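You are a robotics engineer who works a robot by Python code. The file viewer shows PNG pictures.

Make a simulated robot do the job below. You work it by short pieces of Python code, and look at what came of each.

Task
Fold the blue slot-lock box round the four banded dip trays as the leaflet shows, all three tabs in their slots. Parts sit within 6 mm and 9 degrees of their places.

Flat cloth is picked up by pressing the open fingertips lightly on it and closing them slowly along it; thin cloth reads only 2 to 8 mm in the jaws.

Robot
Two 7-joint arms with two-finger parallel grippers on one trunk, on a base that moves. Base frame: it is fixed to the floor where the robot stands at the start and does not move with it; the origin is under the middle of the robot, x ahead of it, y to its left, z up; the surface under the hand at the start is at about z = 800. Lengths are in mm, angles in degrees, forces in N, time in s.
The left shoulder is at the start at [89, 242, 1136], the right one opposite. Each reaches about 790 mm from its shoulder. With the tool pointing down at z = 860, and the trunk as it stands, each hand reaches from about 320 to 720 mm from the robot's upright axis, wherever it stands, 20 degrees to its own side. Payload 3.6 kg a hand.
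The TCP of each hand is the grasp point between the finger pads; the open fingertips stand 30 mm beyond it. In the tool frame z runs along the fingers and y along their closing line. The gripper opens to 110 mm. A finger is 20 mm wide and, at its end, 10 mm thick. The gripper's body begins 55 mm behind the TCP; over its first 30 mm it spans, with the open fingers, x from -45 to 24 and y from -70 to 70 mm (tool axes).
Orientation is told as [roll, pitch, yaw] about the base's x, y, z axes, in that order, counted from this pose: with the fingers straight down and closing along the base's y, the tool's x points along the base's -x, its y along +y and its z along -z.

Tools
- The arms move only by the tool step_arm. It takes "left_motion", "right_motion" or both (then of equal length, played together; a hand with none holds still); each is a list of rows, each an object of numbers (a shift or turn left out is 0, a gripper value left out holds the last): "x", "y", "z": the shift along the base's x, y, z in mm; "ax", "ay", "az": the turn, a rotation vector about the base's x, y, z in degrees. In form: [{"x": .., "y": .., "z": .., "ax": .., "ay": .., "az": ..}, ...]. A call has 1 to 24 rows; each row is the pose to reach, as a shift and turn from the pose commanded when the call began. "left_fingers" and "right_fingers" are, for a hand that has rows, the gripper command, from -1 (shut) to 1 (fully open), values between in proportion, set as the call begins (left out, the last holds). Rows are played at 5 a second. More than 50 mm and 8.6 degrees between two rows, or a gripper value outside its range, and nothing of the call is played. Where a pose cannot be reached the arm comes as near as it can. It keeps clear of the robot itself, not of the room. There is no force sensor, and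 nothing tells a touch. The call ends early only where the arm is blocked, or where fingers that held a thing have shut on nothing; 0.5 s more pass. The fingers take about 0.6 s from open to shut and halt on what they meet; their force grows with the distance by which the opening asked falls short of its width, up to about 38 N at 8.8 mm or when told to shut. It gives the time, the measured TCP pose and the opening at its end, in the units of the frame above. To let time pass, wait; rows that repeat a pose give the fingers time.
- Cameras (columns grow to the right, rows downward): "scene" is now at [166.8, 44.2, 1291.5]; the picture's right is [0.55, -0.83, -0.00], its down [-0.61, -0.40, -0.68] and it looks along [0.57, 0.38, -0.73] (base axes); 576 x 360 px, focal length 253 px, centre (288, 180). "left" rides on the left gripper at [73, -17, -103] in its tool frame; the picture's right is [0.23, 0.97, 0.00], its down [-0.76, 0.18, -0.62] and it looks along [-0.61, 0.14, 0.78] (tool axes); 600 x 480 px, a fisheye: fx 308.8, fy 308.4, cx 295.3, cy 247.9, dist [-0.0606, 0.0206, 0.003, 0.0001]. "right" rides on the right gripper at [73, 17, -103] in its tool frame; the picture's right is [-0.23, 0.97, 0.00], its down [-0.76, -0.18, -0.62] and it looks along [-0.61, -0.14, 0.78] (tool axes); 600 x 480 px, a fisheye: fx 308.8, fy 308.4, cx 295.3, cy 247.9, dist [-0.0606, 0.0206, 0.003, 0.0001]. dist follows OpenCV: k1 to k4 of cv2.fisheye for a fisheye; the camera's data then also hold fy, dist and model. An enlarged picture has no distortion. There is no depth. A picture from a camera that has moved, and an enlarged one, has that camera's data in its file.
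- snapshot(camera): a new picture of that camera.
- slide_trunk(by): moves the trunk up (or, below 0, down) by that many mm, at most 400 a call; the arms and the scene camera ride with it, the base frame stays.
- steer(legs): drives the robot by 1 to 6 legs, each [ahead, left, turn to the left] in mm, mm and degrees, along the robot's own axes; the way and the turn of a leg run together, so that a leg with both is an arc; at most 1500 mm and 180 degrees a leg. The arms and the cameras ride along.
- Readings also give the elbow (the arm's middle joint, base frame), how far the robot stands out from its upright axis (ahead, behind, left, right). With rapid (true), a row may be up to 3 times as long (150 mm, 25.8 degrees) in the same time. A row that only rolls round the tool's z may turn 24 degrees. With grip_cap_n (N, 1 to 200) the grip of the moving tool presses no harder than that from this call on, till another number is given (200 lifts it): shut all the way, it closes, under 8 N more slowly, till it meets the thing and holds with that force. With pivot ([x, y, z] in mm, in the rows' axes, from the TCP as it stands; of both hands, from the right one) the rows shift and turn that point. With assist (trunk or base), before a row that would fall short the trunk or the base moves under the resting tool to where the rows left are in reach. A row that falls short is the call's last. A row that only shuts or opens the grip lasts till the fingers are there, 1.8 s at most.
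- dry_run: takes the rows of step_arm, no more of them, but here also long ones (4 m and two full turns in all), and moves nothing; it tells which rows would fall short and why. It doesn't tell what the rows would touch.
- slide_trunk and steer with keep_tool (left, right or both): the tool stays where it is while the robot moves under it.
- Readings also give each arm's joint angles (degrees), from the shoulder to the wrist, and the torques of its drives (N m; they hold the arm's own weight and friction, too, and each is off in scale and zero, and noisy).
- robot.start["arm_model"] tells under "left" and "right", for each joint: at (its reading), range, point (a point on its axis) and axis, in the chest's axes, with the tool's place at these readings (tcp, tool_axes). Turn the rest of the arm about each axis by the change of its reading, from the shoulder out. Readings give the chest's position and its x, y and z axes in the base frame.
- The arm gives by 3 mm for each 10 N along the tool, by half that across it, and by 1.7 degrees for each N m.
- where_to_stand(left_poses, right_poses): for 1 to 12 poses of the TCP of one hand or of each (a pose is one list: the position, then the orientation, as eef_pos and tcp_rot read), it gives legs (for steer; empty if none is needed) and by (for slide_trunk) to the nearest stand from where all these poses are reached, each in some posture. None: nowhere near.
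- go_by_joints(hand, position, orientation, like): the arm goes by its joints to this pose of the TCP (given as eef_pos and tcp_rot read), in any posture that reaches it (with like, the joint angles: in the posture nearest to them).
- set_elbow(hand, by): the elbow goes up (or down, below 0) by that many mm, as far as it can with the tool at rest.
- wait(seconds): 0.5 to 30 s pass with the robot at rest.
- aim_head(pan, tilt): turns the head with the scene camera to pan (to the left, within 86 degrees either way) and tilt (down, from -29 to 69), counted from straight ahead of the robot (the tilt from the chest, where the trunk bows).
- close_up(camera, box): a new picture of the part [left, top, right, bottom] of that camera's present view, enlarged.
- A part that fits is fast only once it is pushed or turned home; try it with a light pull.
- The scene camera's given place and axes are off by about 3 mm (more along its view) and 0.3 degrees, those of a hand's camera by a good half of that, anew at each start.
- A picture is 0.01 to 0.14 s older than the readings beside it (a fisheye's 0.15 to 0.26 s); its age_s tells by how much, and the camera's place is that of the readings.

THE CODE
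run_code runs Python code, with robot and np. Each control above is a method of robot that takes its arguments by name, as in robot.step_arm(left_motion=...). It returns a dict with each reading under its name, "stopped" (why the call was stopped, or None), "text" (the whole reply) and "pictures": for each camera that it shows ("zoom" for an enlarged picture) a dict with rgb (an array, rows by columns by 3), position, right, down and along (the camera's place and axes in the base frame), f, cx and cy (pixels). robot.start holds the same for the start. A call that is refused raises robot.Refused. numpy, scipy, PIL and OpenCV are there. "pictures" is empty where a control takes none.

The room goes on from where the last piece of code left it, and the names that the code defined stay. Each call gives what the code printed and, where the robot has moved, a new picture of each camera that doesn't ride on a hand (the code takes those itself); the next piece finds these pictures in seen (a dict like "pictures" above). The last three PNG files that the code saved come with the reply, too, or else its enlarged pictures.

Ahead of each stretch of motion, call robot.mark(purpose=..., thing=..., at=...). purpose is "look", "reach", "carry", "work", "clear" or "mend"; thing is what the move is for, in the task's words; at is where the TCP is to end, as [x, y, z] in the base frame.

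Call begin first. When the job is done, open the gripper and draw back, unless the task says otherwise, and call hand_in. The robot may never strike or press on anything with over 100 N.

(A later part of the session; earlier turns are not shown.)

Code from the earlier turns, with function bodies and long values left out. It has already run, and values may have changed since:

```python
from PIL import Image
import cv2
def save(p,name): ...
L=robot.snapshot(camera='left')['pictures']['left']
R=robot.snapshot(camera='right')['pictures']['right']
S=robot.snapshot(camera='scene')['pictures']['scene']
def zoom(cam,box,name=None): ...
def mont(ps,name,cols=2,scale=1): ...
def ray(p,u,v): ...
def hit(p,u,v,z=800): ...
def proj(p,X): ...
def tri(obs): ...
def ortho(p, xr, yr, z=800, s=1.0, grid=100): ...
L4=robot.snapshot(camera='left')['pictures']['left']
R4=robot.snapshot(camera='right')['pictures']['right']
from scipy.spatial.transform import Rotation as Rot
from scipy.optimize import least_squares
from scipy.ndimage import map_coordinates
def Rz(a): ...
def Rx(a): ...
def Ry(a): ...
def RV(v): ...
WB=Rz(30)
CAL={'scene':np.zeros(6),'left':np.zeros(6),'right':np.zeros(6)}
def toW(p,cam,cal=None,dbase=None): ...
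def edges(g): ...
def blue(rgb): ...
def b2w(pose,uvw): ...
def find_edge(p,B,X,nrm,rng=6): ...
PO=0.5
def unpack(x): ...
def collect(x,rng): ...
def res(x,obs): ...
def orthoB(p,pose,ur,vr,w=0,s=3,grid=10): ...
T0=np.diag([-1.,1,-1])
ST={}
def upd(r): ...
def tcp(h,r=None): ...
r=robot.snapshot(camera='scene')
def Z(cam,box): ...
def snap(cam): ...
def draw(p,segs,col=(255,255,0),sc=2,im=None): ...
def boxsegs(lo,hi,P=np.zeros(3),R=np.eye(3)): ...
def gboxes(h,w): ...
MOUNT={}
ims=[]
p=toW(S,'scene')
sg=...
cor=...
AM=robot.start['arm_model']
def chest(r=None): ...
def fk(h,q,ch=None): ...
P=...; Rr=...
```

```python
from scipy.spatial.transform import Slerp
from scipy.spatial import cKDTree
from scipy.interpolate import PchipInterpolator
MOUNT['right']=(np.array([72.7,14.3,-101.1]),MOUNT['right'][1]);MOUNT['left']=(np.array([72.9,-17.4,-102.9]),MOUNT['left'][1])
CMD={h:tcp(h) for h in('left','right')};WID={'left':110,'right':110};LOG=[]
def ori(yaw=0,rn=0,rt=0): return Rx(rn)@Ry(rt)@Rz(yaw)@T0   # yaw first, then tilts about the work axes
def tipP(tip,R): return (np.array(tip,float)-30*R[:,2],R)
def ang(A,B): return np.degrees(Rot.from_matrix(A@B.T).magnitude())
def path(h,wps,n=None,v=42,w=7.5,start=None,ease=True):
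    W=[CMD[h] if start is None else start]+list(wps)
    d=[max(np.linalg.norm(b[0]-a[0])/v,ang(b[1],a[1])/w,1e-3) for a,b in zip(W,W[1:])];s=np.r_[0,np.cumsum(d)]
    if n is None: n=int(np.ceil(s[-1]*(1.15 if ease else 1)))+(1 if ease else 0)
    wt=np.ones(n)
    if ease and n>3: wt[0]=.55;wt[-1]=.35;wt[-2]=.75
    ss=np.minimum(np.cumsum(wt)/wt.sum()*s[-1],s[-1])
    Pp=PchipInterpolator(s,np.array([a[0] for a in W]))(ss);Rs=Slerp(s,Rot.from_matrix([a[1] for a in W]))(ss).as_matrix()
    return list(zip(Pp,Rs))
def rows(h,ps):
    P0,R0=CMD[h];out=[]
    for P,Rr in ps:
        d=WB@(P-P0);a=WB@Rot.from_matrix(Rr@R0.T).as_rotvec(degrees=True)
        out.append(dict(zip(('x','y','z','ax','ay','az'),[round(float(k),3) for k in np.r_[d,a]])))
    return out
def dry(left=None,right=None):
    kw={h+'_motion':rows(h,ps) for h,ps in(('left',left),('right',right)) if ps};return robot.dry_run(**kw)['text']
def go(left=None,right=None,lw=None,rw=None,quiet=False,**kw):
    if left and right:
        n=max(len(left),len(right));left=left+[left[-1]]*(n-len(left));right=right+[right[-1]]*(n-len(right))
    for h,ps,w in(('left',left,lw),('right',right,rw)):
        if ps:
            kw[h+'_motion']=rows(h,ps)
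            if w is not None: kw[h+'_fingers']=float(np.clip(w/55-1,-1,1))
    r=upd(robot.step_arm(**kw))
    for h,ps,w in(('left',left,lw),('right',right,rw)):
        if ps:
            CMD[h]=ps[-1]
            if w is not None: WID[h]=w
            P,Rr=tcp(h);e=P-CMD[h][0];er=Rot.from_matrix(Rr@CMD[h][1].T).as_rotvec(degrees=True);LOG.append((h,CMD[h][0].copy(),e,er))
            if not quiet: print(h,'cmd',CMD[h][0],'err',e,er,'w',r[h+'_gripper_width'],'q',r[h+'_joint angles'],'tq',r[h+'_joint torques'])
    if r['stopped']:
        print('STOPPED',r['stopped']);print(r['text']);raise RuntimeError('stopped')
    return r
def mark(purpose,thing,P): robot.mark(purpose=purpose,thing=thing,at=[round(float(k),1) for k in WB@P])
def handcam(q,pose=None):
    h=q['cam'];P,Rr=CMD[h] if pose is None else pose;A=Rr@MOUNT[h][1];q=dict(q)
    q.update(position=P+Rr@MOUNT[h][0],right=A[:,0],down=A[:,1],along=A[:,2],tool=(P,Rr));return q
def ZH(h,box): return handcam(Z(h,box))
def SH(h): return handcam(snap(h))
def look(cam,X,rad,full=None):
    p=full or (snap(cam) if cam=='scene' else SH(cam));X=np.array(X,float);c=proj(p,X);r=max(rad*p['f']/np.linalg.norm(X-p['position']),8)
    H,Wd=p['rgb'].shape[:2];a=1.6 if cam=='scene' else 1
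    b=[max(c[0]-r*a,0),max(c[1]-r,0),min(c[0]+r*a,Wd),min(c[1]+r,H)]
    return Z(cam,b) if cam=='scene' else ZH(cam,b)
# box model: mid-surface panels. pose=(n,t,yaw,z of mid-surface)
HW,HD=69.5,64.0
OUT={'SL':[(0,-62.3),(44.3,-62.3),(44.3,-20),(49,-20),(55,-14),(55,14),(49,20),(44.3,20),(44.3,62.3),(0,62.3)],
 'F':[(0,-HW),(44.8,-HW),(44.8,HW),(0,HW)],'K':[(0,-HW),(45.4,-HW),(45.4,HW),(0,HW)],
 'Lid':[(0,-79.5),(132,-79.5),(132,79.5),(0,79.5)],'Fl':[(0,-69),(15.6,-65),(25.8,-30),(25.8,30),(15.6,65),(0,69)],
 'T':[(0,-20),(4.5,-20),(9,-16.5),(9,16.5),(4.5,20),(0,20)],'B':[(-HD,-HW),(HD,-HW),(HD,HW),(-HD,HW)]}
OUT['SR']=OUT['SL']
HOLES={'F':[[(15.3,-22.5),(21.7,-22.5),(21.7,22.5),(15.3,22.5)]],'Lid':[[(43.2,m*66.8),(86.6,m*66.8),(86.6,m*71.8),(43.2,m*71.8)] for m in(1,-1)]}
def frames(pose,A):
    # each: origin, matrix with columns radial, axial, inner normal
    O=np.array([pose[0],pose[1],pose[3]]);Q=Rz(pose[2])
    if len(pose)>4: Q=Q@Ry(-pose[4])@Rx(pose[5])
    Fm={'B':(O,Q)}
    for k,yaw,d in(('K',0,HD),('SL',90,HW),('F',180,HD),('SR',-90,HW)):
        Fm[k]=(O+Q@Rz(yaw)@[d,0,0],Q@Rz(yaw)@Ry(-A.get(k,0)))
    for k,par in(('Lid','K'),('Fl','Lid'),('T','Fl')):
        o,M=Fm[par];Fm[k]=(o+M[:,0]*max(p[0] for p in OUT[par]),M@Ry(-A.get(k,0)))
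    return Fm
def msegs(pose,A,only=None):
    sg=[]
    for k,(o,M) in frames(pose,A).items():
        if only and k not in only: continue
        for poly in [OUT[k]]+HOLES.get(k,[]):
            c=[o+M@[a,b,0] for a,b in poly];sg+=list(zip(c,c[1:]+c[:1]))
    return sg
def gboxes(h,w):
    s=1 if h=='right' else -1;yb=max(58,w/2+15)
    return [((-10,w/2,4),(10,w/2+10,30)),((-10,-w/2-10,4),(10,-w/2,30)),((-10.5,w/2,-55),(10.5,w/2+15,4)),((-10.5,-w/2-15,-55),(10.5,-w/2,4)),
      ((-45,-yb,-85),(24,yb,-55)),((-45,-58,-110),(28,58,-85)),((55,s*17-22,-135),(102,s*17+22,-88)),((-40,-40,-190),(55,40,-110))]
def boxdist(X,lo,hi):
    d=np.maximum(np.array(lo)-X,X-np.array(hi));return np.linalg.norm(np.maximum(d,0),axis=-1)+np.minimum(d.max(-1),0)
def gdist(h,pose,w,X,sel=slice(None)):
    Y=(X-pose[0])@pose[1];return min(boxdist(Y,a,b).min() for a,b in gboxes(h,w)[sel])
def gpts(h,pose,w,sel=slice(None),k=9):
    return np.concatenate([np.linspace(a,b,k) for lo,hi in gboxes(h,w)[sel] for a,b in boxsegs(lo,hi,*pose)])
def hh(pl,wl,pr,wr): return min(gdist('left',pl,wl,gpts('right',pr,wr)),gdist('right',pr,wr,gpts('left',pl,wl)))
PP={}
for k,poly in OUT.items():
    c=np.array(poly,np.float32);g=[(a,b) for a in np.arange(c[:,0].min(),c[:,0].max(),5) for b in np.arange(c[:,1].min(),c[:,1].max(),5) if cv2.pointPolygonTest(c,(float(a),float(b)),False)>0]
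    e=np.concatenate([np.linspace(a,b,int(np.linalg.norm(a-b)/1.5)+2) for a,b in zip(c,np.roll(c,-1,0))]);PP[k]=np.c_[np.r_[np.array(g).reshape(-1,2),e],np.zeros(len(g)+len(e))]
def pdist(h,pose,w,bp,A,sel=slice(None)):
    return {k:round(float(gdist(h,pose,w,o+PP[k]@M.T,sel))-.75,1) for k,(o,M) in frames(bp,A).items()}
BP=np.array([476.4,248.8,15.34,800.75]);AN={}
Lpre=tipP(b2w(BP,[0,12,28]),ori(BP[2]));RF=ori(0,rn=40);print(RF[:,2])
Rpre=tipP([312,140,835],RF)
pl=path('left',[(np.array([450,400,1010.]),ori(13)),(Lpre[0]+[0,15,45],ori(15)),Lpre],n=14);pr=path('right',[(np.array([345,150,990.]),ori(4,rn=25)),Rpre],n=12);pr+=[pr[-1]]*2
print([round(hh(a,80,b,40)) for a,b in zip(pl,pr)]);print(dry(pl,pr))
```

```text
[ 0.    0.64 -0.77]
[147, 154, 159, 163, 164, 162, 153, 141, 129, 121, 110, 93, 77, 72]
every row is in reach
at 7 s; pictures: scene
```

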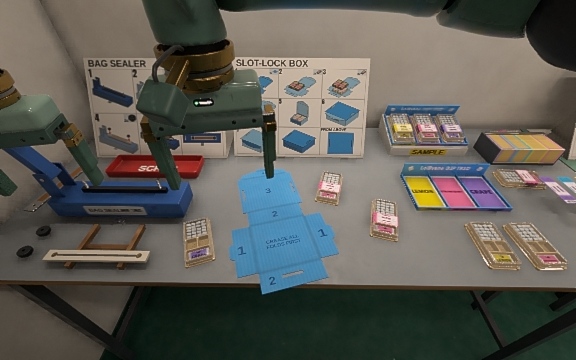

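```python
mark('reach','blue slot-lock box blank',Lpre[0])
r=go(pl,pr,lw=70,rw=0)
print(r['left_elbow'],r['right_elbow'],r['chest position'])
def views3(X,rad,bp=None,A=None,name='a.png',cams=('scene','left','right'),only=None,fing=True):
    out={};ims=[]
    for c in cams:
        p=look(c,X,rad);out[c]=p;sc=600/360 if c=='scene' else 1
        im=draw(p,msegs(bp,A,only) if bp is not None else [],sc=sc)
        if fing:
            for h in('left','right'):
                if h!=c: im=draw(p,sum([boxsegs(a,b,*CMD[h]) for a,b in gboxes(h,ST[h+'_gripper_width'])[:2]],[]),col=(255,80,80),sc=sc,im=im)
        ims.append(im[:,130:830] if c=='scene' else im)
    Image.fromarray(np.concatenate(ims,1)).save(name);return out
V=views3([440,240,801],110,BP,AN)
```

```text
left cmd [473.23 260.37 858.75] err [-2.76 -2.1   1.25] [-0.19 -0.05 -0.04] w 70.2 q [85.3, 13.0, -83.3, 82.2, 110.0, -110.4, 118.6] tq [17.59, -1.14, 6.15, 1.25, -0.1, -0.06, -0.02]
right cmd [312.   120.72 857.98] err [-2.91  0.24  1.82] [-0.3  0.   0. ] w 0.0 q [82.8, 59.4, -98.3, 131.8, -112.1, 47.1, -123.6] tq [9.41, 1.1, 4.86, 1.54, 0.21, -0.61, 0.05]
[29.4, 611.6, 1052.7] [319.6, -121.6, 1073.7] [-96.6, 206.0, 1139.2]
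at 11 s; pictures: scene, a.png
```

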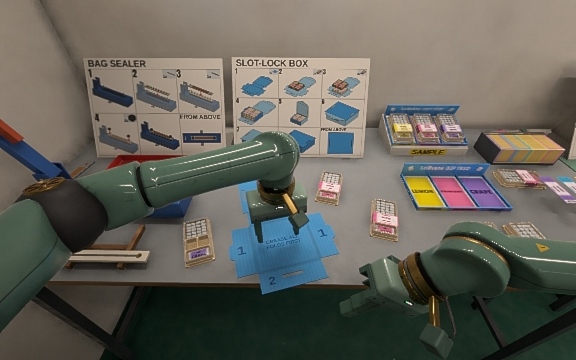

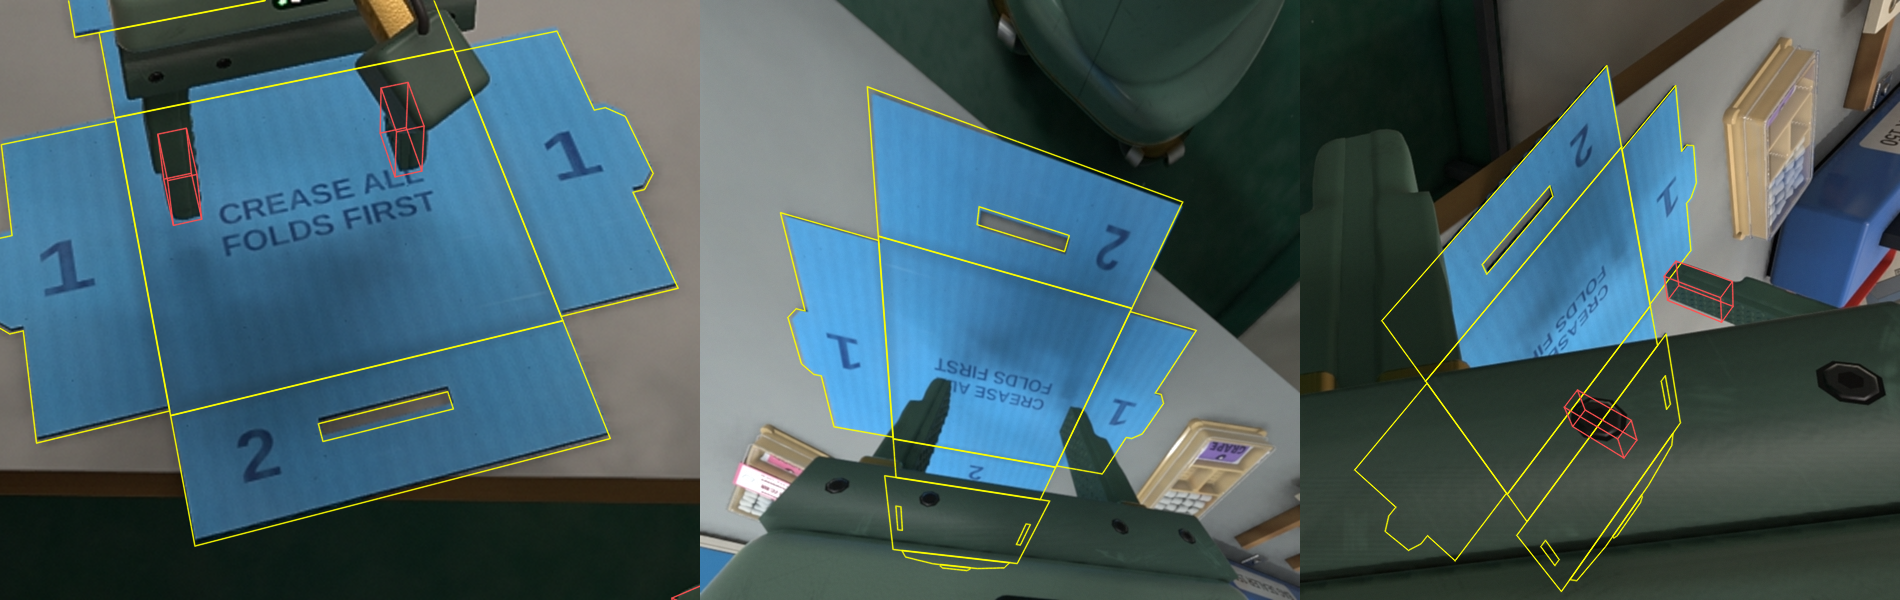

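```python
def free_edges(k):
    poly=np.array(OUT[k],float);out=[]
    if k=='B': return out
    for a,b in zip(poly,np.roll(poly,-1,0)):
        if a[0]==0 and b[0]==0:
            if k=='Lid': out+=[(np.array([0,m*71.]),np.array([0,m*79.]),np.array([-1.,0])) for m in(1,-1)]
            continue
        mx=poly[:,0].max()
        if k in('K','Lid','Fl') and a[0]==mx and b[0]==mx:
            if k=='Lid': out+=[(np.array([mx,m*71.]),np.array([mx,m*79.]),np.array([1.,0])) for m in(1,-1)]
            continue
        d=(b-a)/np.linalg.norm(b-a);out.append((a,b,np.array([d[1],-d[0]])))
    return out
def auto_obs(p,bp,A,rng=4,only=None):
    a=p['rgb'].astype(float);B=(a[...,2]-a[...,0])/(a.sum(-1)+60)*400;obs=[];H,Wd=B.shape
    for k,(o,M) in frames(bp,A).items():
        if only and k not in only: continue
        for a,b,n in free_edges(k):
            ln=np.linalg.norm(b-a)
            if ln<7: continue
            m=max(int(ln/12),1)
            for f in (np.arange(m)+1)/(m+1):
                loc=np.r_[a+f*(b-a),0];X=o+M@loc
                if (X-p['position'])@p['along']<10: continue
                c=proj(p,X);t=proj(p,X+M@np.r_[(b-a)/ln,0])-c;t/=np.linalg.norm(t);nn=np.array([t[1],-t[0]])
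                if nn@(proj(p,X+M@np.r_[n,0])-c)<0: nn=-nn
                pr_=rng*p['f']/((X-p['position'])@p['along']);s=np.linspace(-pr_,pr_,81);uv=c+s[:,None]*nn
                if uv.min()<2 or uv[:,0].max()>Wd-3 or uv[:,1].max()>H-3: continue
                line=np.linspace(X,p['position'],60)[1:-22]
                if any(gdist(h,CMD[h],ST[h+'_gripper_width'],line,slice(0,6) if h==p['cam'] else slice(None))<2 for h in CMD): continue
                val=map_coordinates(B,[uv[:,1]-PO,uv[:,0]-PO],order=1);hi=np.median(val[:8]);lo=np.median(val[-8:])
                if hi<60 or lo>30: continue
                th=(hi+lo)/2;idx=np.where((val[:-1]>th)&(val[1:]<=th))[0]
                if len(idx)!=1: continue
                i=idx[0];ff=(val[i]-th)/(val[i]-val[i+1]);w=.75*np.sign(nn@(proj(p,X+M[:,2])-c))
                obs.append((p,k,loc+[0,0,w],uv[i]+ff*(uv[i+1]-uv[i]),nn))
    return obs
def fit(ps,bp,A,fp=(0,1,2),fa=(),man=(),rngs=(5,3,2),only=None,verbose=True):
    bp=np.array(bp,float);A=dict(A);fp=list(fp)
    for rng in rngs:
        obs=sum([auto_obs(p,bp,A,rng,only) for p in ps],[])
        for p,k,loc,uv in man:
            loc=np.r_[loc,0][:3];obs+=[(p,k,loc,np.array(uv,float),np.array(nn)) for nn in((1.,0),(0,1.))]*2
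        y0=np.r_[bp[fp],[A.get(k,0) for k in fa]]
        def f(y):
            b=bp.copy();b[fp]=y[:len(fp)];Fm=frames(b,{**A,**dict(zip(fa,y[len(fp):]))});out=[]
            for p,k,loc,uv,nn in obs:
                X=Fm[k][0]+Fm[k][1]@loc;out.append((proj(p,X)-uv)@nn*((X-p['position'])@p['along'])/p['f'])
            return np.r_[out,(y-y0)*.003]
        so=least_squares(f,y0,loss='soft_l1',f_scale=.4);bp[fp]=so.x[:len(fp)];A.update({k:round(float(a),1) for k,a in zip(fa,so.x[len(fp):])})
    if verbose: print('fit',bp,A,'n',{k:sum(o[1]==k for o in obs) for k in OUT if any(o[1]==k for o in obs)},'rms %.2f'%np.sqrt(np.mean(so.fun**2)))
    return bp,A
for c in V: fit([V[c]],BP,AN,fp=(0,1,2,3))
for c in V: fit([V[c]],BP,AN,fp=(0,1,2))
print('edge',hit(V['left'],800-700,38,800),hit(V['left'],1290-700,370,800),hit(V['scene'],(20+130)*.6,472*.6,800),hit(V['scene'],(680+130)*.6,480*.6,800))
```

```text
fit [478.27 248.95  15.36 800.27] {} n {'SL': 16, 'F': 16, 'Lid': 2, 'SR': 14} rms 0.18
fit [476.77 250.    15.3  798.96] {} n {'SL': 11, 'F': 15, 'K': 3, 'SR': 15} rms 0.26
fit [476.08 248.71  15.23 800.76] {} n {'SL': 14, 'F': 11, 'K': 3} rms 0.15
fit [478.   248.95  15.36 800.75] {} n {'SL': 16, 'F': 16, 'Lid': 2, 'SR': 14} rms 0.20
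fit [476.83 250.3   15.24 800.75] {} n {'SL': 11, 'F': 16, 'K': 3, 'SR': 15} rms 0.70
fit [476.1  248.72  15.23 800.75] {} n {'SL': 14, 'F': 11, 'K': 3} rms 0.15
edge [390.46 129.68 800.  ] [372.26 419.93 800.  ] [376.76 346.01 800.  ] [376.43 131.84 800.  ]
at 11 s; pictures: none, as the robot has not moved
```

```python
BP1=np.array([406.5,260,0,800.75])
def hold(bp,u,v,z,R=None): 
    X=b2w(bp,[u,v,0]);X[2]=z;return tipP(X,ori(bp[2]) if R is None else R)
mark('work','blue slot-lock box blank',hold(BP1,0,12,797)[0])
go(path('left',[hold(BP,0,12,797)],v=9))
p=look('left',CMD['left'][0]+[0,0,-30],60);save(p,'b.png')
go(path('left',[hold(BP+(BP1-BP)*f,0,12,797) for f in(.5,1)],v=12))
V=views3([390,250,801],110,BP1,AN)
```

```text
left cmd [473.23 260.37 827.  ] err [-2.38 -1.05  3.8 ] [-0.07 -0.12  0.16] w 70.2 q [82.1, 12.4, -83.7, 80.1, 105.6, -107.5, 115.9] tq [12.12, -0.38, 3.37, 1.07, 0.12, -0.02, -0.03]
left cmd [406.5 272.  827. ] err [ 0.31 -1.58  4.2 ] [-0.1 -0.2 -0. ] w 70.2 q [81.0, 19.0, -86.4, 98.7, 105.6, -109.1, 113.5] tq [9.75, -1.7, 2.84, 1.29, 0.65, 0.14, -0.18]
at 15 s; pictures: scene, b.png, a.png
```

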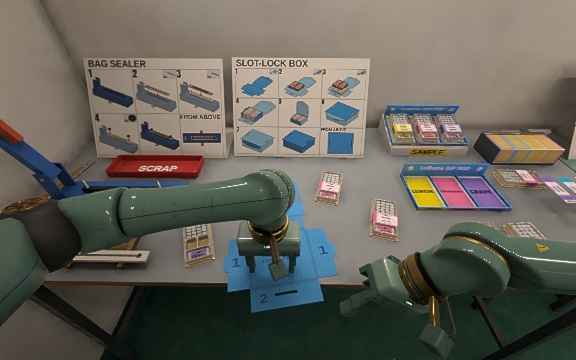

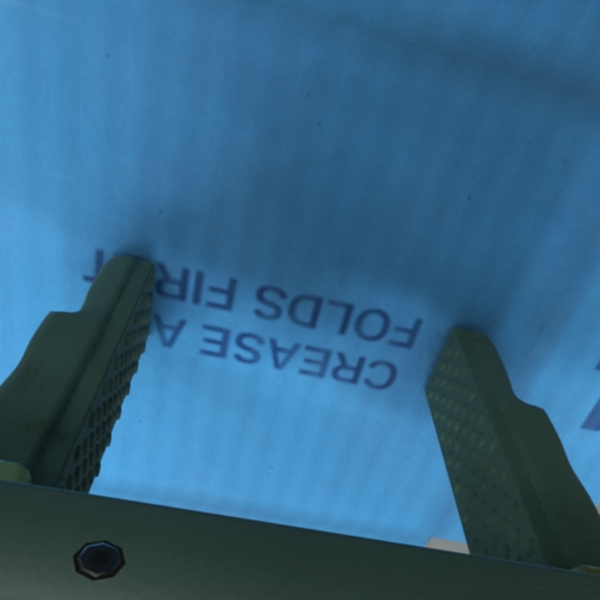

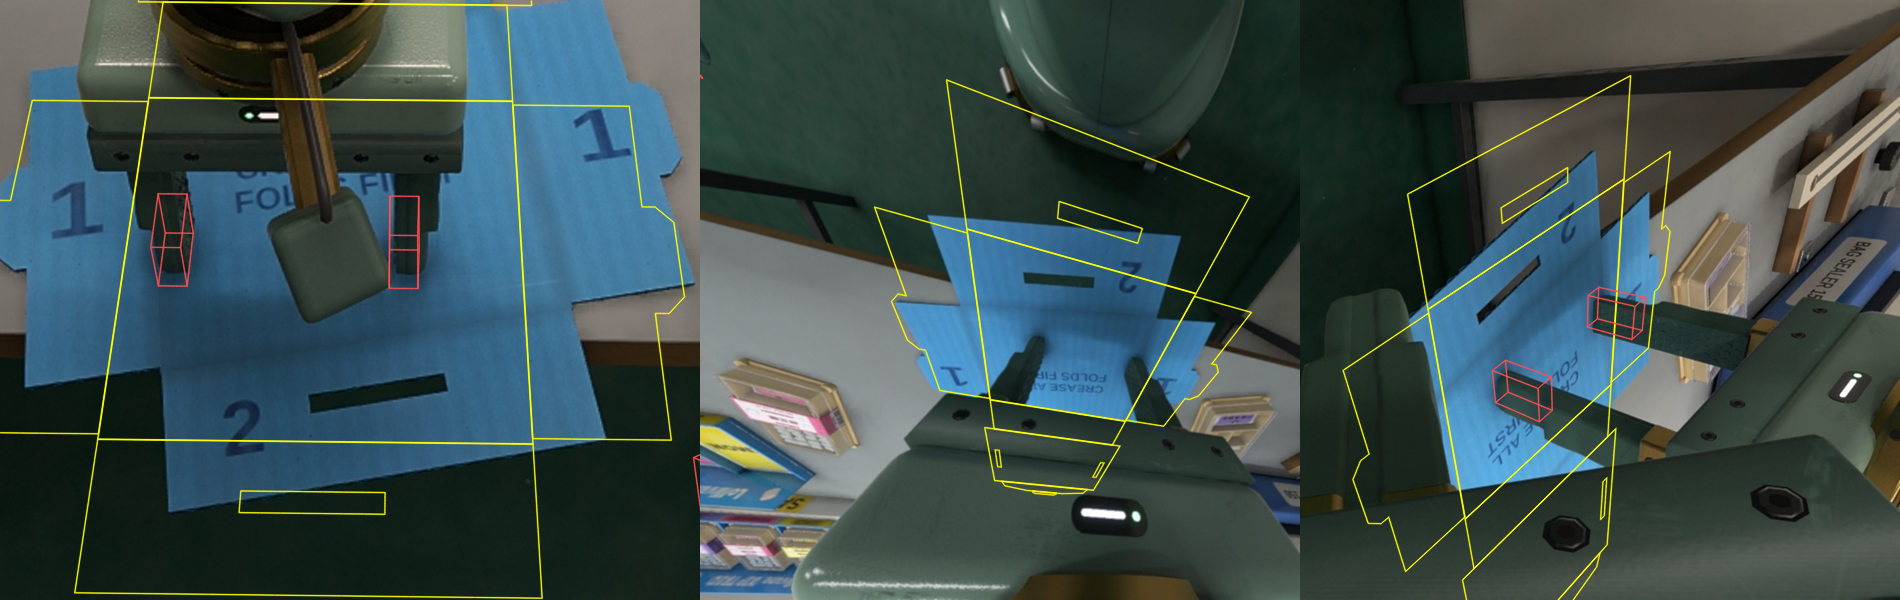

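```python
def sc_(x,y): return ((x+130)*.6,y*.6)
man=[(V['scene'],'F',(44.8,-HW),sc_(169,511)),(V['scene'],'F',(44.8,HW),sc_(605,436)),(V['scene'],'SL',(44.3,62.3),sc_(25,386))]
BP,_=fit([],[440,248,9,800.75],AN,man=man,rngs=(3,))
BP,_=fit([V['scene']],BP,AN);fit([V['right']],BP,AN,fp=(0,1,2,3));fit([V['left']],BP,AN,fp=(0,1,2,3))
def fsurf(w,zmin=-40):
    out=[]
    for lo,hi in gboxes('right',w)[:4]:
        lo=np.array(lo,float);hi=np.array(hi,float);lo[2]=max(lo[2],zmin)
        g=np.stack(np.meshgrid(*[np.linspace(a,b,int((b-a)/1.0)+1) for a,b in zip(lo,hi)],indexing='ij'),-1).reshape(-1,3)
        out.append(g[np.abs(boxdist(g,lo,hi))<1e-6])
    return np.concatenate(out)
FS={0:fsurf(0)}
def inside(k,xy):
    if k in('SL','SR'): return ((xy[:,0]>=0)&(xy[:,0]<=44.3)&(abs(xy[:,1])<=62.3))|((xy[:,0]>=0)&(xy[:,0]<=55)&(abs(xy[:,1])<=18))
    poly=np.array(OUT[k],float);m=np.ones(len(xy),bool)
    for a,b in zip(poly,np.roll(poly,-1,0)): m&=((b-a)[0]*(xy[:,1]-a[1])-(b-a)[1]*(xy[:,0]-a[0]))>=0
    return m
def touch(bp,A,k,r,ax,R,gap=0,side=-1,w=0):
    # TCP pose whose shut fingers just touch panel k's outer (side -1) or inner (+1) face; tip centre at radial r, axial ax
    o,M=frames(bp,A)[k]
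    if w not in FS: FS[w]=fsurf(w)
    Y=(FS[w]-[0,0,30])@R.T@M+[r,ax,0];m=inside(k,Y[:,:2])
    d=(-side*Y[m,2]).max();c=Y[m][np.argmax(-side*Y[m,2])]
    touch.c=c[:2]
    return tipP(o+M@[r,ax,side*(d+.75+gap)],R)
BP[0]-=1
Lh=hold(BP,14,12,797.5)
fw=[]
for th,r_,ax,gap in[(0,40,66,5),(10,39,66,0),(25,36,66,0),(45,31,66,0),(65,26,65,0),(85,24,63,0),(100,28,60,0),(110,29,59,0),(120,28,59,0)]:
    q=touch(BP,{'F':th},'F',r_,ax,ori(BP[2]) if False else Rz(BP[2])@RF,gap);fw.append(q)
    print(th,q[0]+30*q[1][:,2],touch.c,round(hh(Lh,70,q,0)),pdist('right',q,0,BP,{'F':th}))
```

```text
fit [440.34 254.63   9.99 800.75] {} n {'SL': 4, 'F': 8} rms 0.05
fit [439.07 254.     9.8  800.75] {} n {'SL': 13, 'F': 15, 'SR': 14} rms 0.34
fit [439.51 254.47   9.8  799.67] {} n {'SL': 13, 'F': 12} rms 0.21
fit [436.72 255.29   9.65 795.42] {} n {'SL': 6, 'F': 10, 'SR': 10} rms 0.21
0 [346.82 171.26 775.55] [30.   69.27] 58 {'B': 29.1, 'K': 137.6, 'SL': 132.3, 'F': 2.8, 'SR': 30.5, 'Lid': 177.0, 'Fl': 306.3, 'T': 339.1}
10 [344.69 170.89 786.21] [32.53 69.27] 56 {'B': 31.4, 'K': 143.5, 'SL': 131.7, 'F': -0.4, 'SR': 32.6, 'Lid': 181.8, 'Fl': 310.2, 'T': 343.5}
25 [344.67 170.89 795.48] [35.16 69.27] 52 {'B': 31.4, 'K': 147.1, 'SL': 131.5, 'F': -0.3, 'SR': 33.0, 'Lid': 184.5, 'Fl': 312.0, 'T': 345.7}
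45 [349.6  171.74 807.41] [37.68 69.27] 50 {'B': 26.6, 'K': 148.1, 'SL': 131.0, 'F': -0.1, 'SR': 28.1, 'Lid': 183.8, 'Fl': 309.6, 'T': 344.1}
65 [358.84 174.36 816.56] [40.1  68.91] 44 {'B': 19.5, 'K': 144.6, 'SL': 129.5, 'F': -0.2, 'SR': 20.7, 'Lid': 178.3, 'Fl': 302.4, 'T': 337.4}
85 [371.29 178.53 823.56] [44.79 68.2 ] 34 {'B': 16.3, 'K': 132.9, 'SL': 127.6, 'F': -0.0, 'SR': 16.8, 'Lid': 169.3, 'Fl': 291.4, 'T': 327.0}
100 [378.64 182.85 830.36] [23.41 67.66] 27 {'B': 22.4, 'K': 126.1, 'SL': 126.3, 'F': 0.3, 'SR': 22.5, 'Lid': 164.5, 'Fl': 285.1, 'T': 321.1}
110 [383.39 184.68 832.22] [26.38 66.66] 24 {'B': 24.3, 'K': 121.5, 'SL': 125.9, 'F': 1.0, 'SR': 24.5, 'Lid': 160.9, 'Fl': 280.7, 'T': 316.9}
120 [388.07 185.49 831.31] [27.43 66.66] 23 {'B': 23.4, 'K': 116.7, 'SL': 125.6, 'F': 1.2, 'SR': 23.5, 'Lid': 156.7, 'Fl': 276.1, 'T': 312.3}
at 15 s; pictures: none, as the robot has not moved
```

```python
TAB=((376.5,-560,780),(1000,1000,800))
def tdist(h,pose,w,sel=slice(None)): return round(float(boxdist(gpts(h,pose,w,sel),*TAB).min()),1)
RF2=Rz(BP[2])@Rz(-15)@Rx(38)@Rz(12)@T0;print(RF2)
fw=[]
for th,r_,ax,gap in[(0,41,66,4),(10,39,66,0),(25,36,66,0),(45,31,66,0),(65,26,65,0),(85,24,63,0),(100,28,60,0),(110,29,59,0),(122,28,59,0)]:
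    q=touch(BP,{'F':th},'F',r_,ax,RF2,gap);fw.append(q)
    print(th,q[0]+30*q[1][:,2],touch.c,round(hh(Lh,70,q,0)),tdist('right',q,0),pdist('right',q,0,BP,{'F':th})['SR'])
pr=path('right',[(fw[0][0]+[-12,-36,6],RF2),fw[0]],n=7)
pl=path('left',[(CMD['left'][0]+[2,0,10],CMD['left'][1]),(Lh[0]+[0,0,10],Lh[1]),Lh],n=7)
print([(tdist('right',q,0),min(pdist('right',q,0,BP,{}).values())) for q in pr],[q[0] for q in pl])
print(dry(right=pr+fw))
```

```text
[[-0.99 -0.14  0.06]
 [-0.07  0.79  0.61]
 [-0.13  0.6  -0.79]]
0 [345.83 171.09 774.77] [35.98 69.48] 58 10.4 35.2
10 [344.53 170.87 785.34] [37.75 69.48] 52 20.7 35.0
25 [344.7  170.9  795.54] [38.27 69.08] 48 20.5 33.5
45 [350.39 171.88 808.22] [40.58 69.08] 46 15.2 27.6
65 [360.63 174.66 817.4 ] [43.3  69.26] 44 13.5 20.5
85 [372.66 178.77 823.68] [30.42 55.97] 40 17.8 18.1
100 [379.03 182.92 830.29] [25.05 68.93] 34 23.6 23.6
110 [384.02 184.79 831.99] [27.92 67.93] 30 24.7 24.7
122 [389.93 185.81 830.67] [29.22 67.93] 26 23.4 22.7
[(53.1, 38.3), (35.4, 25.8), (22.8, 23.8), (17.0, 25.9), (13.2, 19.1), (10.7, 8.0), (10.4, 2.1)] [array([407.77, 272.  , 835.68]), array([414.26, 271.64, 837.21]), array([427.05, 270.49, 837.38]), array([440.57, 269.16, 837.47]), array([449.09, 268.29, 837.5 ]), array([449.82, 268.21, 833.52]), array([449.82, 268.21, 827.5 ])]
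every row is in reach
at 15 s; pictures: scene
```

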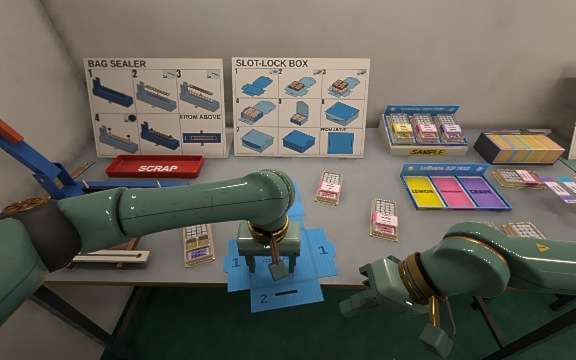

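```python
mark('reach','front wall of the box',fw[0][0]);go(pl,pr)
mark('work','front wall of the box',fw[-1][0]);go(right=path('right',fw[1:],v=10))
V=views3([390,240,815],75,BP,{'F':122},'a.png')
rel=[touch(BP,{'F':th},'F',r_,ax,RF2) for th,r_,ax in[(100,28,60),(80,24,63),(60,27,65)]]
mark('clear','front wall of the box',rel[-1][0]);go(right=path('right',rel,v=12))
V2=views3([390,240,815],75,BP,{'F':80},'b.png')
```

```text
left cmd [449.82 268.21 827.5 ] err [-0.29 -0.4   5.3 ] [-0.02  0.1  -0.1 ] w 69.8 q [82.4, 15.8, -85.4, 87.6, 106.4, -107.5, 114.7] tq [13.43, -1.5, 4.81, 1.12, -0.01, 0.33, 0.03]
right cmd [344.16 152.7  798.41] err [-1.62  0.8   0.79] [ 0.2   0.17 -0.08] w 0.0 q [78.5, 48.3, -101.8, 120.4, -122.7, 42.1, -123.0] tq [9.66, 1.85, 4.94, 1.89, 0.2, -0.91, 0.0]
right cmd [388.26 167.42 854.31] err [-0.42  0.33  2.39] [ 0.29  0.28 -0.27] w 0.0 q [86.4, 45.3, -97.3, 116.7, -110.5, 48.5, -130.0] tq [11.67, 0.21, 6.11, 0.14, -0.01, -1.07, -0.09]
right cmd [355.9  155.74 838.87] err [-1.08  0.02  2.23] [ 0.19  0.27 -0.38] w 0.0 q [83.4, 48.9, -99.0, 122.5, -117.6, 46.6, -124.8] tq [10.65, 1.21, 4.88, 1.4, 0.2, -0.67, -0.07]
at 21 s; pictures: scene, a.png, b.png
```

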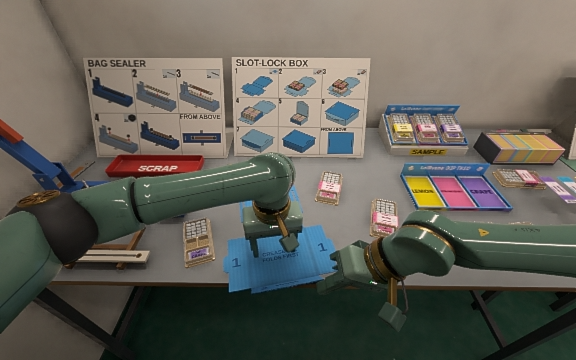

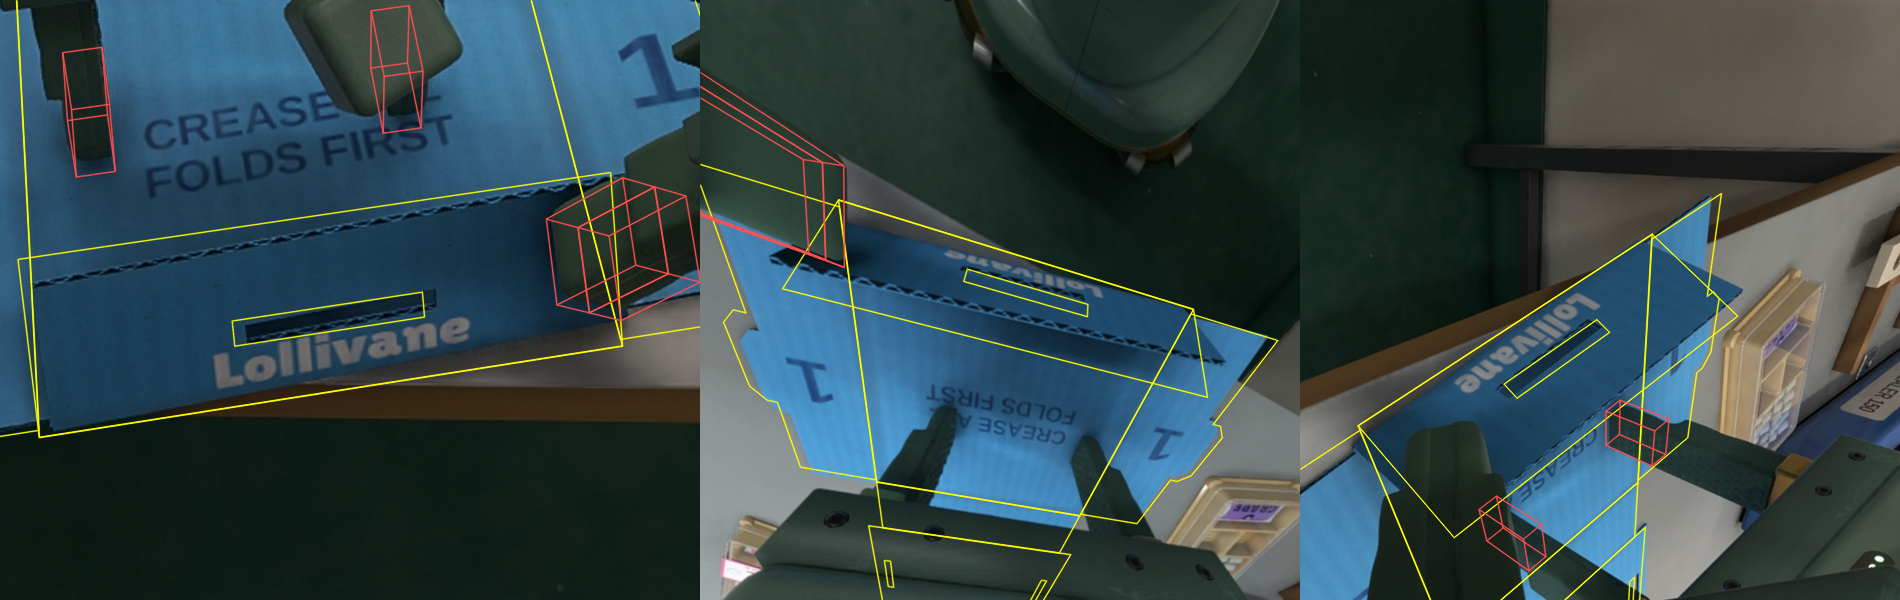

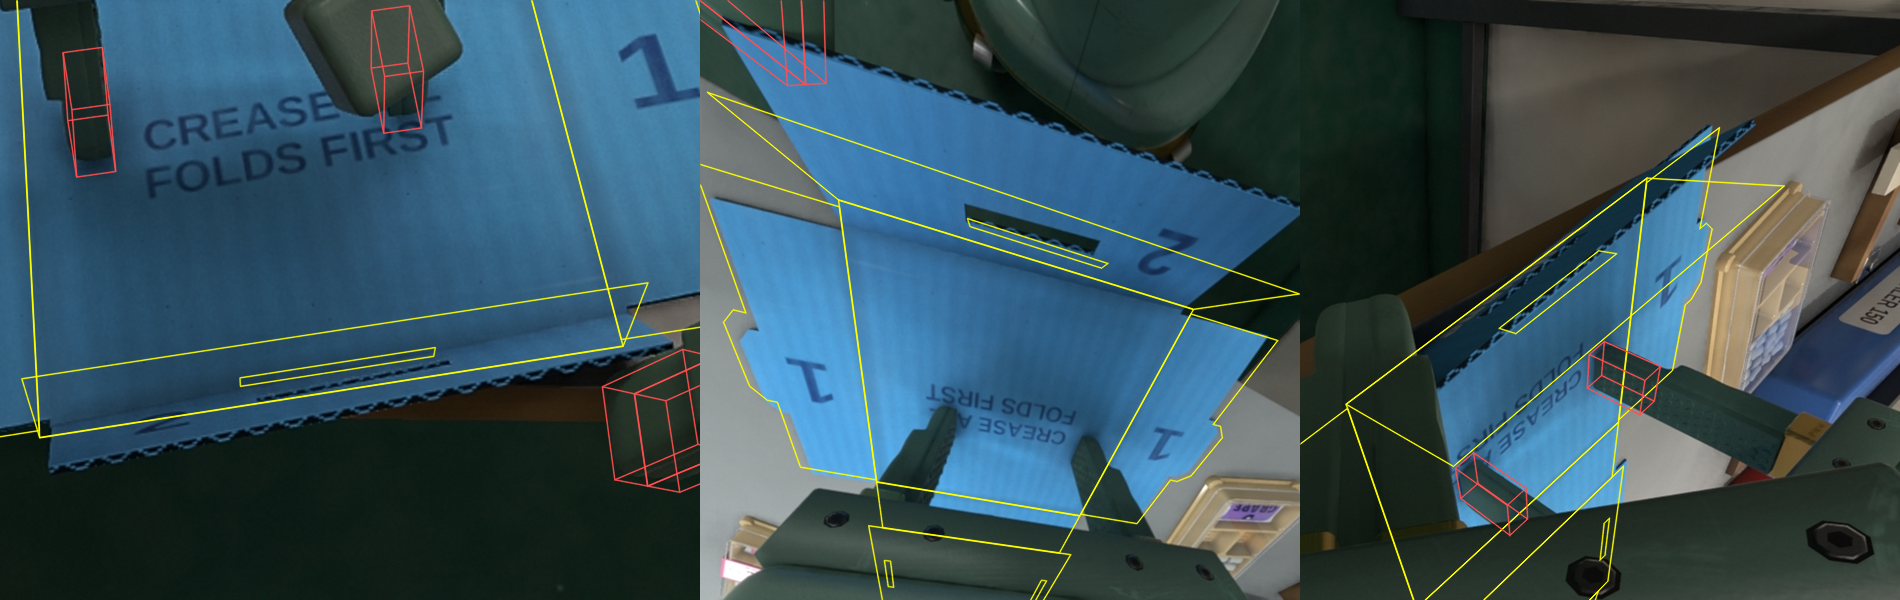

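```python
def shift(p,d): q=dict(p);q['position']=p['position']+np.array(d,float);return q
BP,_=fit([shift(V2['left'],[0,0,4.3]),shift(V2['right'],[0,0,1])],BP+[2,-2,0,0],{'F':50},only=['SL','SR'])
fit([shift(V2['left'],[0,0,4.3])],BP,{'F':50},fp=(0,1,2,3),only=['SL','SR'])
l=shift(V['left'],[0,0,4.3]);fit([],BP,{'F':108},fp=(),fa=['F'],man=[(l,'F',(44.8,HW),(72,258)),(l,'F',(44.8,-HW),(524,362))],rngs=(2,))
fit([],BP,{'F':108},fp=(),fa=['F'],man=[(V['scene'],'F',(44.8,-HW),sc_(33,283))],rngs=(2,))
l=shift(V2['left'],[0,0,4.3]);fit([l],BP,{'F':55},fp=(),fa=['F'],only=['F'])
fit([V2['scene']],BP,{'F':55},fp=(),fa=['F'],only=['F'])
tip=CMD['right'][0]+30*CMD['right'][1][:,2]
mont([look('scene',tip+[5,0,5],25),look('right',tip+[5,0,5],35),look('left',tip+[5,0,5],25)],'a.png',cols=3)
```

```text
fit [441.01 254.56  12.05 800.75] {'F': 50} n {'SL': 20, 'SR': 13} rms 0.64
fit [441.19 254.73  12.   800.06] {'F': 50} n {'SL': 9, 'SR': 13} rms 0.17
fit [441.01 254.56  12.05 800.75] {'F': 105.3} n {'F': 8} rms 1.09
fit [441.01 254.56  12.05 800.75] {'F': 109.5} n {'F': 4} rms 0.94
fit [441.01 254.56  12.05 800.75] {'F': 55.4} n {'F': 17} rms 0.49
fit [441.01 254.56  12.05 800.75] {'F': 55.4} n {'F': 14} rms 0.43
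at 21 s; pictures: a.png
```

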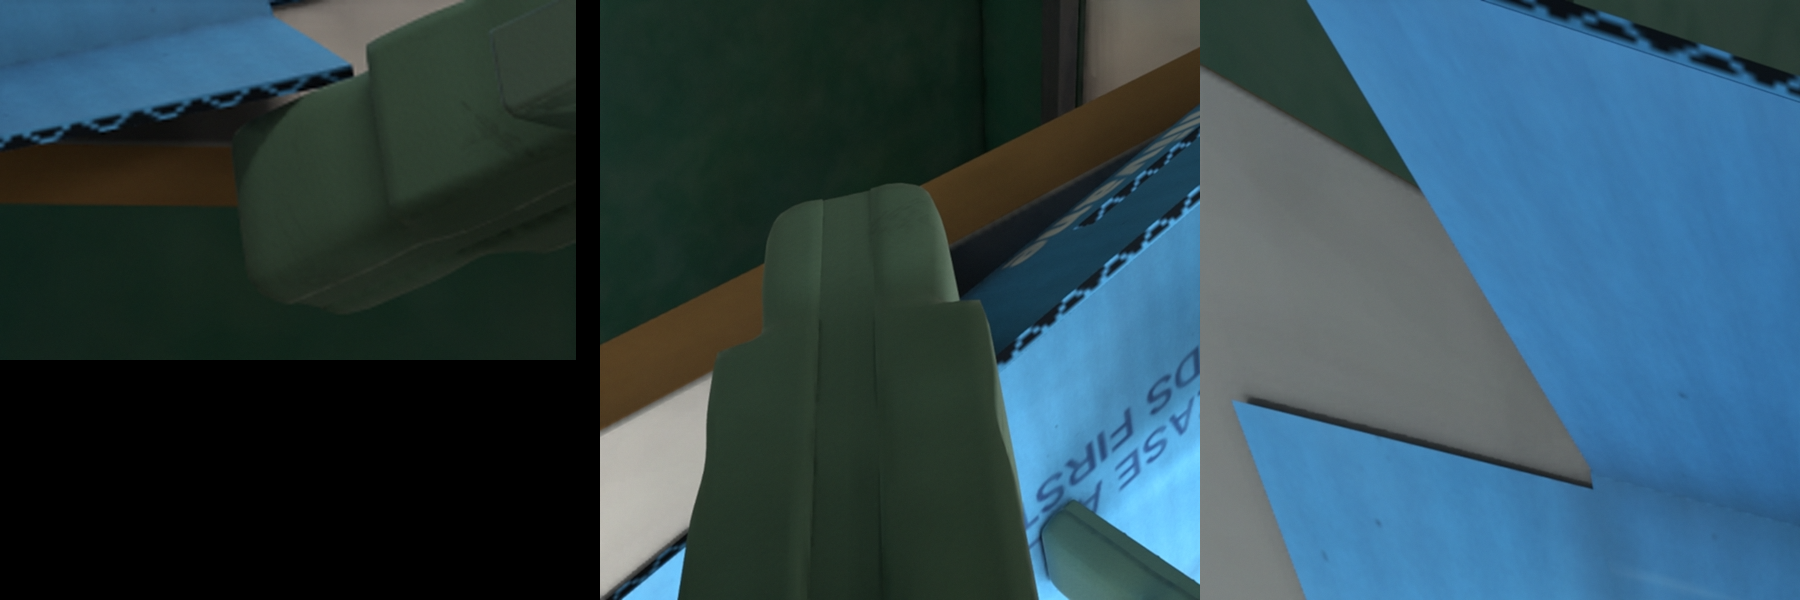

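```python
for h in CMD: CMD[h]=(CMD[h][0]+[0,0,1],CMD[h][1])
OFF={'left':np.array([0,0,3.5]),'right':np.zeros(3)}
def ACT(h): return (CMD[h][0]+OFF[h],CMD[h][1])
def handcam(q,pose=None):
    h=q['cam'];P,Rr=ACT(h) if pose is None else pose;A=Rr@MOUNT[h][1];q=dict(q)
    q.update(position=P+Rr@MOUNT[h][0],right=A[:,0],down=A[:,1],along=A[:,2],tool=(P,Rr));return q
def show(out,bp=None,A=None,name='a.png',only=None,fing=True):
    ims=[]
    for c,p in out.items():
        sc=600/360 if p['cam']=='scene' else 1
        im=draw(p,msegs(bp,A,only) if bp is not None else [],sc=sc)
        if fing:
            for h in('left','right'):
                if h!=p['cam']: im=draw(p,sum([boxsegs(a,b,*ACT(h)) for a,b in gboxes(h,ST[h+'_gripper_width'])[:2]],[]),col=(255,80,80),sc=sc,im=im)
        ims.append(im[:,130:830] if p['cam']=='scene' else im)
    Image.fromarray(np.concatenate(ims,1)).save(name)
def views3(X,rad,bp=None,A=None,name='a.png',cams=('scene','left','right'),only=None,fing=True):
    out={c:look(c,X,rad) for c in cams};show(out,bp,A,name,only,fing);return out
rel=[touch(BP,{'F':th},'F',r_,ax,RF2) for th,r_,ax in[(45,31,66),(25,36,66)]]
mark('clear','front wall of the box',rel[-1][0]);go(right=path('right',rel,v=12))
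V2=views3([390,240,815],75,BP,{'F':45},'b.png')
for a in (25,35,45,55): fit([V2['left']],BP,{'F':a},fp=(),fa=['F'],only=['F'])
```

```text
right cmd [349.33 149.46 819.23] err [-2.    0.93  1.97] [ 0.31  0.08 -0.17] w 0.0 q [80.7, 49.6, -100.1, 122.0, -119.5, 44.4, -125.0] tq [10.01, 1.9, 4.98, 1.78, 0.16, -0.76, 0.04]
fit [441.01 254.56  12.05 800.75] {'F': 55.1} n {'F': 16} rms 0.46
fit [441.01 254.56  12.05 800.75] {'F': 55.7} n {'F': 10} rms 0.49
fit [441.01 254.56  12.05 800.75] {'F': 55.1} n {'F': 15} rms 0.49
fit [441.01 254.56  12.05 800.75] {'F': 55.1} n {'F': 15} rms 0.49
at 22 s; pictures: scene, b.png
```

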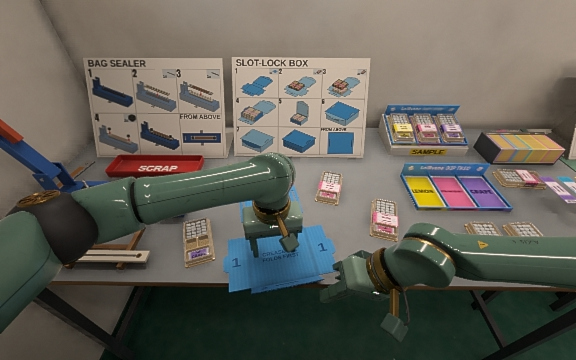

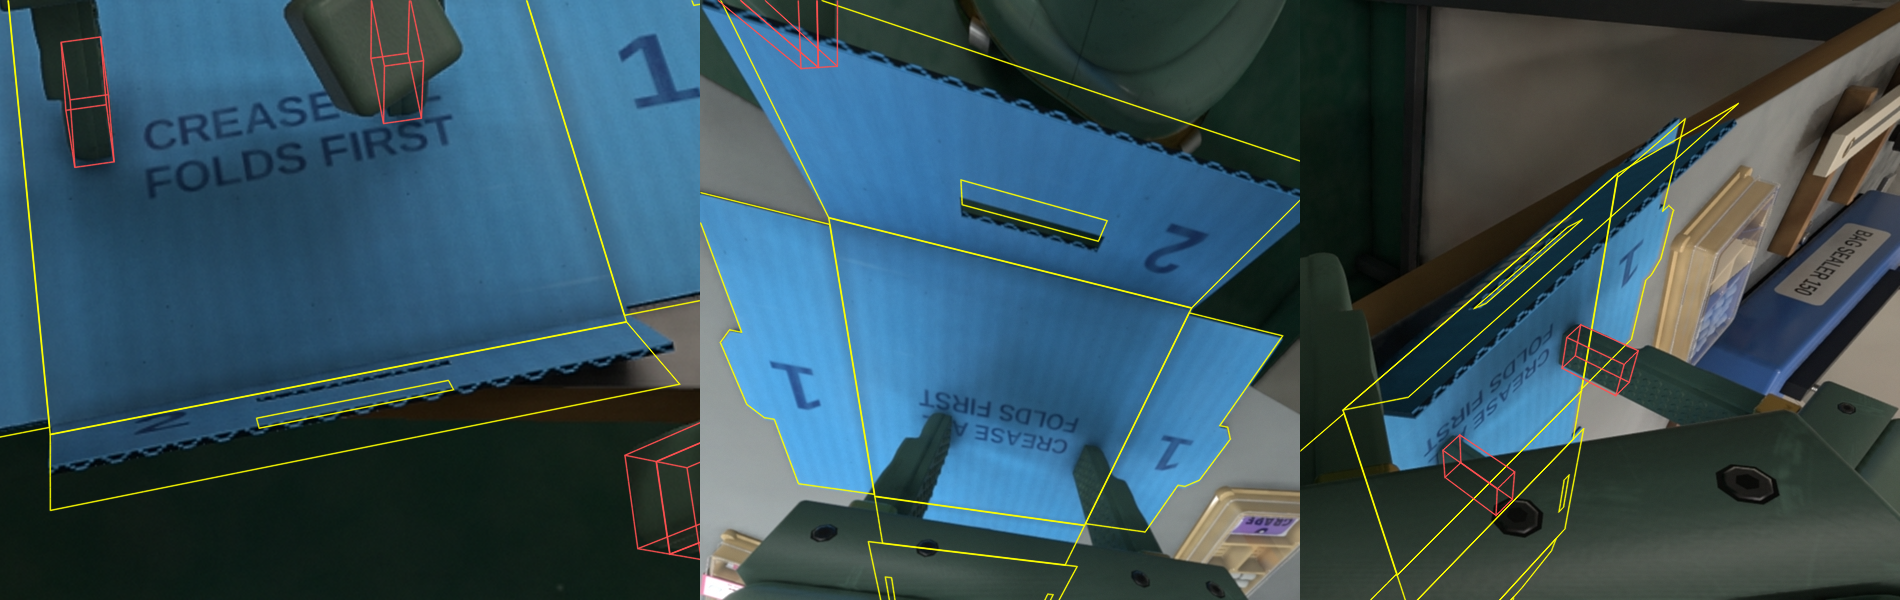

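```python
fw=[]
for th,r_,ax in[(50,30,60),(70,27,52),(90,27,48),(110,31,47),(130,31,47),(142,31,47),(152,31,47)]:
    q=touch(BP,{'F':th},'F',r_,ax,RF2,-1.0);fw.append(q)
    d=pdist('right',q,0,BP,{'F':th})
    print(th,q[0]+30*q[1][:,2],touch.c,round(hh(ACT('left'),70,q,0)),tdist('right',q,0),d['SR'],d['B'])
print(dry(right=fw))
```

```text
50 [357.18 175.31 810.94] [44.23 65.71] 43 10.2 26.5 24.8
70 [367.91 185.78 821.53] [44.05 55.35] 33 16.3 22.1 19.5
90 [378.78 192.19 827.75] [34.3  41.36] 27 21.1 24.7 21.4
110 [389.11 195.42 833.41] [29.8  56.31] 18 26.1 29.6 25.6
130 [400.16 197.78 830.99] [33.49 56.31] 12 23.7 27.1 22.3
142 [406.49 199.13 827.21] [35.59 56.31] 11 19.9 24.1 18.5
152 [411.14 200.12 822.73] [37.19 56.31] 10 15.4 20.8 14.1
every row is in reach
at 22 s; pictures: scene
```

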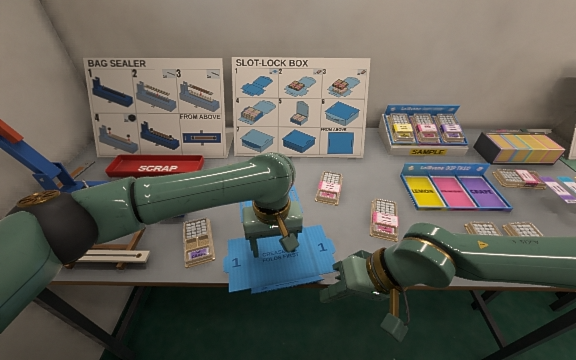

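```python
fw=[touch(BP,{'F':th},'F',r_,ax,RF2,-1.0) for th,r_,ax in[(50,30,60),(70,27,54),(90,27,51),(110,31,51),(130,31,51),(142,31,51),(150,31,51)]]
mark('work','front wall of the box',fw[-1][0]);go(right=path('right',fw,v=12))
V=views3([400,240,815],75,BP,{'F':150},'a.png')
mark('clear','front wall of the box',fw[1][0]);go(right=path('right',[fw[4],fw[3],fw[2],touch(BP,{'F':64},'F',28,56,RF2)],v=15))
V2=views3([400,240,815],75,BP,{'F':90},'b.png')
```

```text
right cmd [409.43 177.63 847.36] err [-1.79  1.43  0.44] [ 0.21  0.07 -0.08] w 0.0 q [85.3, 41.6, -96.4, 110.7, -108.4, 48.6, -133.6] tq [12.13, 1.39, 5.68, 0.64, -0.1, -1.01, 0.07]
right cmd [362.09 162.41 842.4 ] err [-2.6   1.85 -1.5 ] [ 0.11 -0.04 -0.2 ] w 0.0 q [84.3, 47.1, -99.5, 121.1, -117.4, 46.5, -124.2] tq [10.86, 0.55, 5.03, 1.44, 0.21, -0.73, 0.01]
at 26 s; pictures: scene, a.png, b.png
```

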